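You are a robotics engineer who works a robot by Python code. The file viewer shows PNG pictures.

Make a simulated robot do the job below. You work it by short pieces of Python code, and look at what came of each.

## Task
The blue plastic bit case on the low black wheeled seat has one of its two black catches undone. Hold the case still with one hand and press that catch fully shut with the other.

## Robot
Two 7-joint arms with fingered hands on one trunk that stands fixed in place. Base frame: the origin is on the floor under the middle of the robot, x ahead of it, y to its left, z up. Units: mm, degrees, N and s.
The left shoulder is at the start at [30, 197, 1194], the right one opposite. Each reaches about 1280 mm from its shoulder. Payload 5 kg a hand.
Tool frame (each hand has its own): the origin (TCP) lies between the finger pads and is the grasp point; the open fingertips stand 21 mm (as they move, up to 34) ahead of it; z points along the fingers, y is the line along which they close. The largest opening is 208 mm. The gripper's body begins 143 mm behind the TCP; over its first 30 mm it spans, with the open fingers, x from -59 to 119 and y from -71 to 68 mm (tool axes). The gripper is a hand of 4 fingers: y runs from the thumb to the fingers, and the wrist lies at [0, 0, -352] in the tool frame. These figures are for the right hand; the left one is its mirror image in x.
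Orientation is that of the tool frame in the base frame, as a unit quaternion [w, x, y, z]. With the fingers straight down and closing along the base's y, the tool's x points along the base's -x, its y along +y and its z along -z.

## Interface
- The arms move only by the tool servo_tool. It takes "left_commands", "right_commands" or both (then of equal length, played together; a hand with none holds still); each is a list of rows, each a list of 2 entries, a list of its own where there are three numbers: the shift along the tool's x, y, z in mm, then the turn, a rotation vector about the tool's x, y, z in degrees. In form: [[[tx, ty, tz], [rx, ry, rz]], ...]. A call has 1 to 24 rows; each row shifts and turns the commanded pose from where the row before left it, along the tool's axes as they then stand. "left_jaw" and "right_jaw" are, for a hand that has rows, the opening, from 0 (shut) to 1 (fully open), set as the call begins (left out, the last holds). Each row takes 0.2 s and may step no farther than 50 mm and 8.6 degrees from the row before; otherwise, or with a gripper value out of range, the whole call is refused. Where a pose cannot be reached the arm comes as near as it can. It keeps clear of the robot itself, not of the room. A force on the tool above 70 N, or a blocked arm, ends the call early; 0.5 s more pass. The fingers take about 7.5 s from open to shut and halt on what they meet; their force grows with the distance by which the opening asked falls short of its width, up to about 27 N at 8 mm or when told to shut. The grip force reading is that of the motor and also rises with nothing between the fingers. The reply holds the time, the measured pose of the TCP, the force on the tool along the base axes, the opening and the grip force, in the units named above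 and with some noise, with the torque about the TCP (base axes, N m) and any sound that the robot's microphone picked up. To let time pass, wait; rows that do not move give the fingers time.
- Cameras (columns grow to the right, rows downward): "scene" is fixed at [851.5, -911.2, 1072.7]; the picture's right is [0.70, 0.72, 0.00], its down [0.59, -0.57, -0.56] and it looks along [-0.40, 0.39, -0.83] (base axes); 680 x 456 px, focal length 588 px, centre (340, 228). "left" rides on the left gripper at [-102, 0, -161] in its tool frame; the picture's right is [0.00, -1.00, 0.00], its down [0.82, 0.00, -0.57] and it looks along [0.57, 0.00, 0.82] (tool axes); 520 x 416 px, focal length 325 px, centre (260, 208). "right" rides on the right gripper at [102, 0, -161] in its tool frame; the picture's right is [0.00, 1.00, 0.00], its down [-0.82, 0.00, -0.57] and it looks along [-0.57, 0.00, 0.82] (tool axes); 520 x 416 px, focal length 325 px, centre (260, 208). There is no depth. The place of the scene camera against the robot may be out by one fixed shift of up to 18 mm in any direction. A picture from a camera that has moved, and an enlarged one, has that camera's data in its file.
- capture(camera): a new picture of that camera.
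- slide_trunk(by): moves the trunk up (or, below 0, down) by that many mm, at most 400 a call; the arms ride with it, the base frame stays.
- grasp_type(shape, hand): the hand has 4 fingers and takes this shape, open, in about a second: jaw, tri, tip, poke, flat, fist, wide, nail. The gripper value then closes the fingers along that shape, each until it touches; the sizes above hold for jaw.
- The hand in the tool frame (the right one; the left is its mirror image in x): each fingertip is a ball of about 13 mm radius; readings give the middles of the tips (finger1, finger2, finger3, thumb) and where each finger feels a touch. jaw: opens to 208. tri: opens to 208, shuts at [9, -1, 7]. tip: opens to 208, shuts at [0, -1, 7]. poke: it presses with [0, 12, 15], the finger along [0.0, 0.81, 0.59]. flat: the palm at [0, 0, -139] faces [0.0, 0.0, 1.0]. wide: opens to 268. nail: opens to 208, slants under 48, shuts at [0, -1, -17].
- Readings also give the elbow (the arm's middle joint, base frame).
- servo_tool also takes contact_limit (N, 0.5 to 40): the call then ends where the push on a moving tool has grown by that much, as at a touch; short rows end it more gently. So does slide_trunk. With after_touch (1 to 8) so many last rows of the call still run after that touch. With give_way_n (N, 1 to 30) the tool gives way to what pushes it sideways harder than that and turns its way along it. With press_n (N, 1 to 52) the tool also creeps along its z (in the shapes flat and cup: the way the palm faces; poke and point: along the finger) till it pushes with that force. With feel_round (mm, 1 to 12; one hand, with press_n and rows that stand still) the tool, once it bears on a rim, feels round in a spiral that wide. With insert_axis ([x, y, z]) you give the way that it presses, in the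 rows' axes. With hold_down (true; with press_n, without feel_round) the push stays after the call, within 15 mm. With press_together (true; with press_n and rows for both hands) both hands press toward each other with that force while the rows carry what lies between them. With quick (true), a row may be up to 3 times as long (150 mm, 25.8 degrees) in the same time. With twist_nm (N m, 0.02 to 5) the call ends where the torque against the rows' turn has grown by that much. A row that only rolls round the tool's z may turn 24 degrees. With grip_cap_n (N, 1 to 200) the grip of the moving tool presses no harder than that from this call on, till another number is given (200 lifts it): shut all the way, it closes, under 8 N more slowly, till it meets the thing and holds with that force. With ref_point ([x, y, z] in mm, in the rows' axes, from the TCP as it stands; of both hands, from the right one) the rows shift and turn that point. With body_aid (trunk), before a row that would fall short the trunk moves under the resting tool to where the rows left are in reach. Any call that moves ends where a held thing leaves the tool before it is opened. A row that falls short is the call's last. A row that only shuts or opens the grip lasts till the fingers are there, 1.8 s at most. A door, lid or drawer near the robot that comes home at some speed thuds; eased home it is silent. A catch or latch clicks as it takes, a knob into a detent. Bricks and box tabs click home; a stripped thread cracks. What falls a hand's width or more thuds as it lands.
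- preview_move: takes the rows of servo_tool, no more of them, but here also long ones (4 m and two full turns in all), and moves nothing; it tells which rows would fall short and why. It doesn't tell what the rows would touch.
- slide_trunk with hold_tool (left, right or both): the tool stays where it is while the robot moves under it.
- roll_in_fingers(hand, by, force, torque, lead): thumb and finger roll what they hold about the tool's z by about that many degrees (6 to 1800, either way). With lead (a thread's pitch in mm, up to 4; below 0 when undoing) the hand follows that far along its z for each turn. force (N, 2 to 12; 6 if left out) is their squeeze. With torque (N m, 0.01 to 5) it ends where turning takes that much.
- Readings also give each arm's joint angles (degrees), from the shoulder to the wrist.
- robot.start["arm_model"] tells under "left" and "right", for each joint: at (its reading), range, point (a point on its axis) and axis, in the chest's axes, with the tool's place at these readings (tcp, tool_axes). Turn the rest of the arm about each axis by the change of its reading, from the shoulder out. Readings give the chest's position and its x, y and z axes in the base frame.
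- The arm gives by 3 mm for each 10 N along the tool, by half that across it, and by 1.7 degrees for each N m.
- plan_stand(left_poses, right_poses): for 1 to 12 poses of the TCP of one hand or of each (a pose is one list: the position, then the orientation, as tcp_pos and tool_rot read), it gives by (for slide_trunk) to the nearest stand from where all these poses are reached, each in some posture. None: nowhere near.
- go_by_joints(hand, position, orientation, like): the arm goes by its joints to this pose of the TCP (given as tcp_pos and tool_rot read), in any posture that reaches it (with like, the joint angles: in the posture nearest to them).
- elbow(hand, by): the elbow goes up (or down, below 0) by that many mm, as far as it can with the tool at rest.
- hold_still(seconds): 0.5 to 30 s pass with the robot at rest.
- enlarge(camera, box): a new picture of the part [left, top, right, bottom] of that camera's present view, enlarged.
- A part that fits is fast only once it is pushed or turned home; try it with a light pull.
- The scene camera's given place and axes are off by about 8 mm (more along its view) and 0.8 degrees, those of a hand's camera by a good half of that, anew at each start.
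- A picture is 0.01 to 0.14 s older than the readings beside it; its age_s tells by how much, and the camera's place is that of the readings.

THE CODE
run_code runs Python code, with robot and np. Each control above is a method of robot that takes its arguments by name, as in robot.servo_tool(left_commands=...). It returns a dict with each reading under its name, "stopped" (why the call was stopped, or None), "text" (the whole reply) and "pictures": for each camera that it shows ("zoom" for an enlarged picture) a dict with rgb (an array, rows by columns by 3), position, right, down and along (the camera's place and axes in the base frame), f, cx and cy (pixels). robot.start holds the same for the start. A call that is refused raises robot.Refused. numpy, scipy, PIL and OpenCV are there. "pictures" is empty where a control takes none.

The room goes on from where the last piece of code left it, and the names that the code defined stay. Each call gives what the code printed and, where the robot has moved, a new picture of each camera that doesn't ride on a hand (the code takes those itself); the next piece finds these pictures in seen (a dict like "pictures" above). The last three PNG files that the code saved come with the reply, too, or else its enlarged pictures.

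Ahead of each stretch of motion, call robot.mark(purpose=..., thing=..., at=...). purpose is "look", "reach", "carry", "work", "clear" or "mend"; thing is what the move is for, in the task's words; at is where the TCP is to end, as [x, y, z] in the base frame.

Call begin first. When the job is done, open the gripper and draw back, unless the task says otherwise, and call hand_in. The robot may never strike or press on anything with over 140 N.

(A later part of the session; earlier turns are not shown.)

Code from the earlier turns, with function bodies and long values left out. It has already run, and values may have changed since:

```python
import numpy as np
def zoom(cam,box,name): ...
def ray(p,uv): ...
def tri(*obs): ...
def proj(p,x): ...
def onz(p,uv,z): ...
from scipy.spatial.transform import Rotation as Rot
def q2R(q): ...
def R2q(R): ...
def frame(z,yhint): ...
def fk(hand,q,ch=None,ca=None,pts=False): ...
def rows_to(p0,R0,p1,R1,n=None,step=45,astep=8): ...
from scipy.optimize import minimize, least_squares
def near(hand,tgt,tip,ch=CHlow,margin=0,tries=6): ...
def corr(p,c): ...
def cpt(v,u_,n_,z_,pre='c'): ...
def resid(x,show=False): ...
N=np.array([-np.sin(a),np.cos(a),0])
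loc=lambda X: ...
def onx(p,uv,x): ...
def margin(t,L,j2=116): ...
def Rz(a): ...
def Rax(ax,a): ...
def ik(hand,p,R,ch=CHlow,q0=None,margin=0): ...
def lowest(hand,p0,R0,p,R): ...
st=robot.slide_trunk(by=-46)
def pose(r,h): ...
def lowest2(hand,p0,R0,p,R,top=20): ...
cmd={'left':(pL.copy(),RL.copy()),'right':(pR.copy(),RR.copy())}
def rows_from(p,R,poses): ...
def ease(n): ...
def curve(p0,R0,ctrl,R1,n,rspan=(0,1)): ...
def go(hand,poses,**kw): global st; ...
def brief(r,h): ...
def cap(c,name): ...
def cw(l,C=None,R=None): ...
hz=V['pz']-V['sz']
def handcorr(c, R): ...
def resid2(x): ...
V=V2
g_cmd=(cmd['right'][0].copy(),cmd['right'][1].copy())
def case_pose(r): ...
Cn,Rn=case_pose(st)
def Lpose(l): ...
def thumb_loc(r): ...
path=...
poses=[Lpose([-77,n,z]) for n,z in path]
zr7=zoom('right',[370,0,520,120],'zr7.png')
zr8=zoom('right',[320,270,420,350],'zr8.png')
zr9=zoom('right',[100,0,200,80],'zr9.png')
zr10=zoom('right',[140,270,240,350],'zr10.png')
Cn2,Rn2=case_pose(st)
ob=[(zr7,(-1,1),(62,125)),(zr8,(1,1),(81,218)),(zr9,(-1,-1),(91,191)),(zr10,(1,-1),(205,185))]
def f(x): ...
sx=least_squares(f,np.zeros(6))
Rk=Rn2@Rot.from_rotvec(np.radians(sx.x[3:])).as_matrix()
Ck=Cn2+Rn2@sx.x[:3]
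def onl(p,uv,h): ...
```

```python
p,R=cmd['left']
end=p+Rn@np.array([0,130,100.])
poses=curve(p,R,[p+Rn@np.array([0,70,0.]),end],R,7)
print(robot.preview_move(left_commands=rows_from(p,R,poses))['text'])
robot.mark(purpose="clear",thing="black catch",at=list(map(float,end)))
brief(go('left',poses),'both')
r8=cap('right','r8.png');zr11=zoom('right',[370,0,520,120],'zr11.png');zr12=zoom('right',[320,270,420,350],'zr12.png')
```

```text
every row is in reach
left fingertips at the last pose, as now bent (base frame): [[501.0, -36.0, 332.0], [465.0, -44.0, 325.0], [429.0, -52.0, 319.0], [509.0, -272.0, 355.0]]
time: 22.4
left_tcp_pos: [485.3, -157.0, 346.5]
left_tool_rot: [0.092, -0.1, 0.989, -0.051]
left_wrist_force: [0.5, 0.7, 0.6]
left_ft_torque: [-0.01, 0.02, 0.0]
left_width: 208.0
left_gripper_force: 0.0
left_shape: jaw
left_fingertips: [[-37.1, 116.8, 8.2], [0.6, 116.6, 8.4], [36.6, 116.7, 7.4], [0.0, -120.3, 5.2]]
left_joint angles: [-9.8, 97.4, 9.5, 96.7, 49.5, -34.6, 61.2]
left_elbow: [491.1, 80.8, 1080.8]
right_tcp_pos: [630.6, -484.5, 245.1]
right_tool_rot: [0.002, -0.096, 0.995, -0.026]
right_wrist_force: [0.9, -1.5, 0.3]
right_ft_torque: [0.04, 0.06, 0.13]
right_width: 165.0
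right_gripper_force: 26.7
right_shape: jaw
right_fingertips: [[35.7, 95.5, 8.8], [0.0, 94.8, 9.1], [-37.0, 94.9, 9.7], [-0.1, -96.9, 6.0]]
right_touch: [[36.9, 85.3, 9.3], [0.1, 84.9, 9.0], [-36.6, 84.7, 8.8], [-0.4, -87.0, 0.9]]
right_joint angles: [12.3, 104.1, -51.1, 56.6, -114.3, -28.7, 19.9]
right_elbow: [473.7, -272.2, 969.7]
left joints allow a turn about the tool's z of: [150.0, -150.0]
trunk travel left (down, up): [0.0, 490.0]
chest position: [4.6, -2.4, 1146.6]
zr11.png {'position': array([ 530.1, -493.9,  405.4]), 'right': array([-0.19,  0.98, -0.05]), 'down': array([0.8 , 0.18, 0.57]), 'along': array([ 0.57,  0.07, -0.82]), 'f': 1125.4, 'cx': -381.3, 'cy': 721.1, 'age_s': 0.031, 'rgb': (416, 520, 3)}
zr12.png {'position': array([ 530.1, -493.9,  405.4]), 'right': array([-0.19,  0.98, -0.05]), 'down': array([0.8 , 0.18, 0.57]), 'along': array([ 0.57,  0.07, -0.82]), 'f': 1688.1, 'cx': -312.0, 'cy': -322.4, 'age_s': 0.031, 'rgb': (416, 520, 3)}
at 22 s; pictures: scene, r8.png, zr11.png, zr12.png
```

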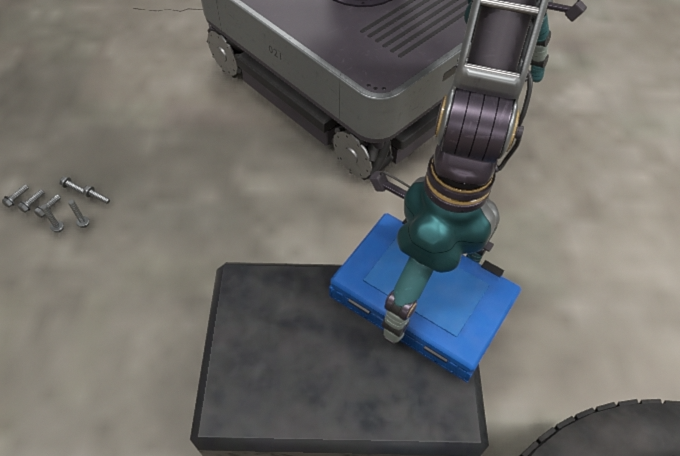

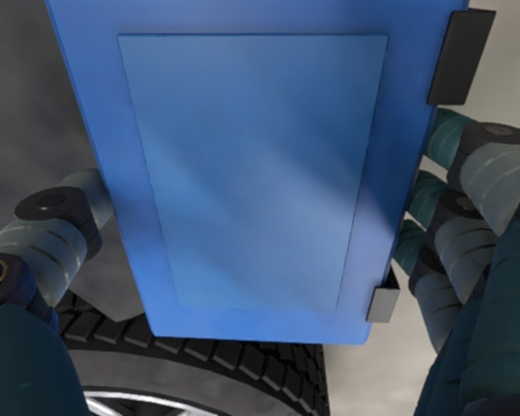

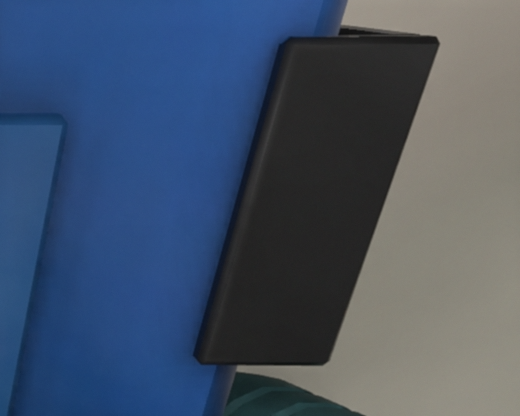

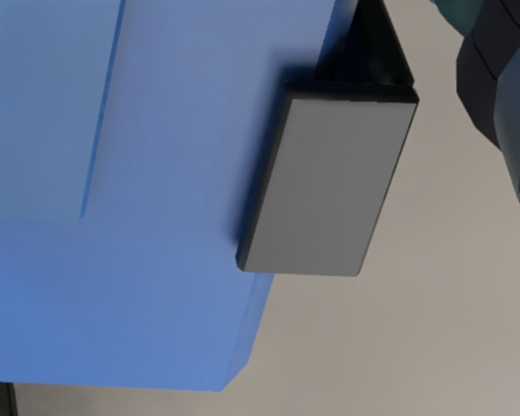

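```python
p,R=cmd['right']
pe=g_cmd[0]+N*1.0+[0,0,-0.5];Re=g_cmd[1]
h=g_cmd[0][2]+16
a=np.array([p[0],p[1],h]);b=np.array([pe[0],pe[1],h])
poses=curve(p,R,[a],R,3)[:2]+curve(a,R,[b],Re,11)[:-1]+curve(b,Re,[pe],Re,5)
pv=robot.preview_move(right_commands=rows_from(p,R,poses))['text'];print(pv)
if pv.startswith('every'):
    robot.mark(purpose="carry",thing="blue bit case",at=list(map(float,pe)))
    brief(go('right',poses),'right')
    r9=cap('right','r9.png')
```

```text
every row is in reach
right fingertips at the last pose, as now bent (base frame): [[458.0, -682.0, 230.0], [486.0, -659.0, 230.0], [515.0, -635.0, 230.0], [609.0, -807.0, 244.0]]
time: 26.1
right_tcp_pos: [545.2, -731.1, 244.9]
right_tool_rot: [0.006, -0.336, 0.941, -0.025]
right_wrist_force: [0.8, 1.1, -2.7]
right_ft_torque: [0.07, 0.01, -0.04]
right_width: 165.0
right_gripper_force: 27.2
right_shape: jaw
right_fingertips: [[35.7, 95.5, 8.8], [0.0, 94.8, 9.1], [-37.0, 94.9, 9.7], [-0.1, -96.9, 6.0]]
right_touch: [[37.5, 85.3, 9.6], [0.4, 85.2, 9.3], [-37.3, 85.5, 9.4], [-0.1, -86.1, 0.8]]
right_joint angles: [39.1, 102.4, -53.4, 34.1, -123.8, -38.0, -14.1]
right_elbow: [367.7, -450.6, 919.0]
right joints allow a turn about the tool's z of: [190.0, -170.0]
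trunk travel left (down, up): [0.0, 490.0]
chest position: [4.1, -2.9, 1146.0]
at 26 s; pictures: scene, r9.png
```

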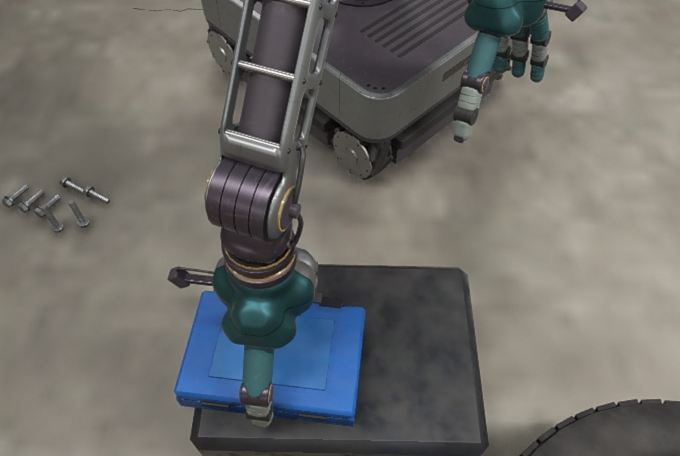

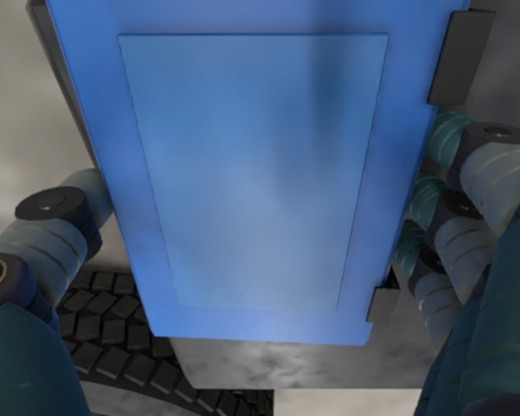

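```python
p,R=cmd['right']
end=p+N*110+[0,0,170]
robot.mark(purpose="clear",thing="blue bit case",at=list(map(float,end)))
go('right',[cmd['right']],right_jaw=1.0)
print(st['right_width'],st['right_wrist_force'],st.get('right_touch'))
if st['right_width']>195:
    brief(go('right',curve(p,R,[p+[0,0,90],p+[0,0,150],end],R,8)),'both')
    zf1=zoom('scene',[160,250,400,440],'zf1.png');r10=cap('right','r10.png')
```

```text
207.3 [0.2, 0.0, 0.4] None
time: 30.3
left_tcp_pos: [485.6, -157.0, 346.3]
left_tool_rot: [0.092, -0.101, 0.989, -0.051]
left_wrist_force: [-0.2, 1.0, 0.9]
left_ft_torque: [-0.04, -0.01, -0.01]
left_width: 208.0
left_gripper_force: 0.0
left_shape: jaw
left_fingertips: [[-37.1, 116.8, 8.2], [0.6, 116.6, 8.4], [36.6, 116.7, 7.4], [0.0, -120.3, 5.2]]
left_joint angles: [-9.8, 97.5, 9.4, 96.5, 49.5, -34.5, 61.1]
left_elbow: [490.9, 78.2, 1083.2]
right_tcp_pos: [476.2, -646.7, 415.2]
right_tool_rot: [0.01, -0.337, 0.941, -0.029]
right_wrist_force: [0.2, 0.2, -0.5]
right_ft_torque: [0.04, -0.02, 0.01]
right_width: 207.4
right_gripper_force: 0.0
right_shape: jaw
right_fingertips: [[36.9, 116.7, 9.3], [0.2, 116.3, 8.8], [-36.3, 117.4, 9.1], [-0.2, -118.7, 5.7]]
right_joint angles: [27.2, 71.4, -35.1, 89.0, -111.6, -17.1, -50.0]
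right_elbow: [432.8, -457.4, 1182.5]
right joints allow a turn about the tool's z of: [220.0, -160.0]
trunk travel left (down, up): [0.0, 490.0]
chest position: [3.6, -3.6, 1147.9]
zf1.png {'position': array([ 851.5, -911.2, 1072.7]), 'right': array([0.7 , 0.72, 0.  ]), 'down': array([ 0.59, -0.57, -0.56]), 'along': array([-0.4 ,  0.39, -0.83]), 'f': 1410.2, 'cx': 484.0, 'cy': -52.8, 'age_s': 0.035, 'rgb': (456, 680, 3)}
at 30 s; pictures: scene, zf1.png, r10.png
```

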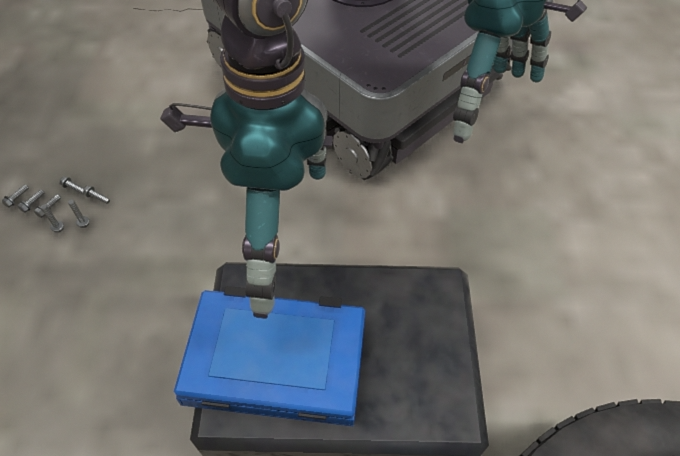

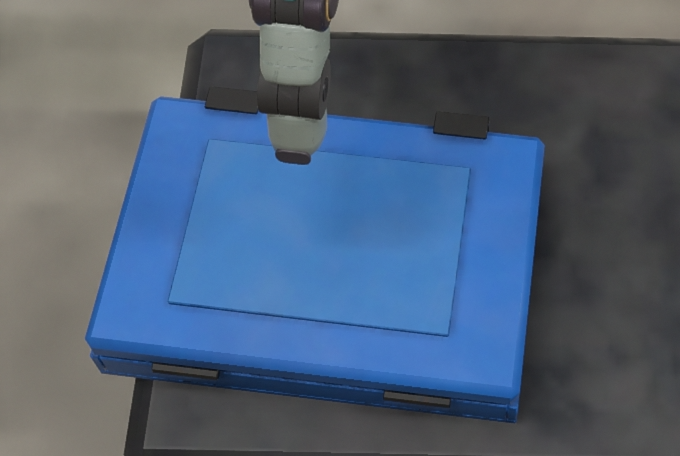

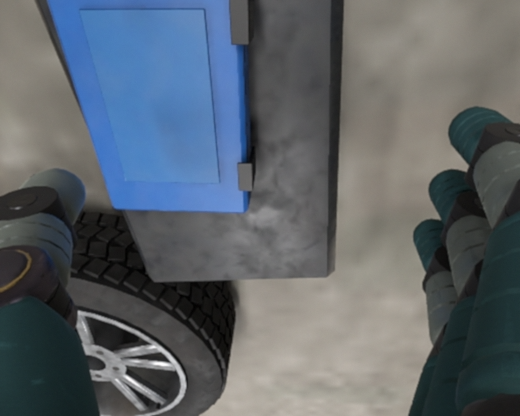

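Request:
hand_in()

```text
Handed in.
```

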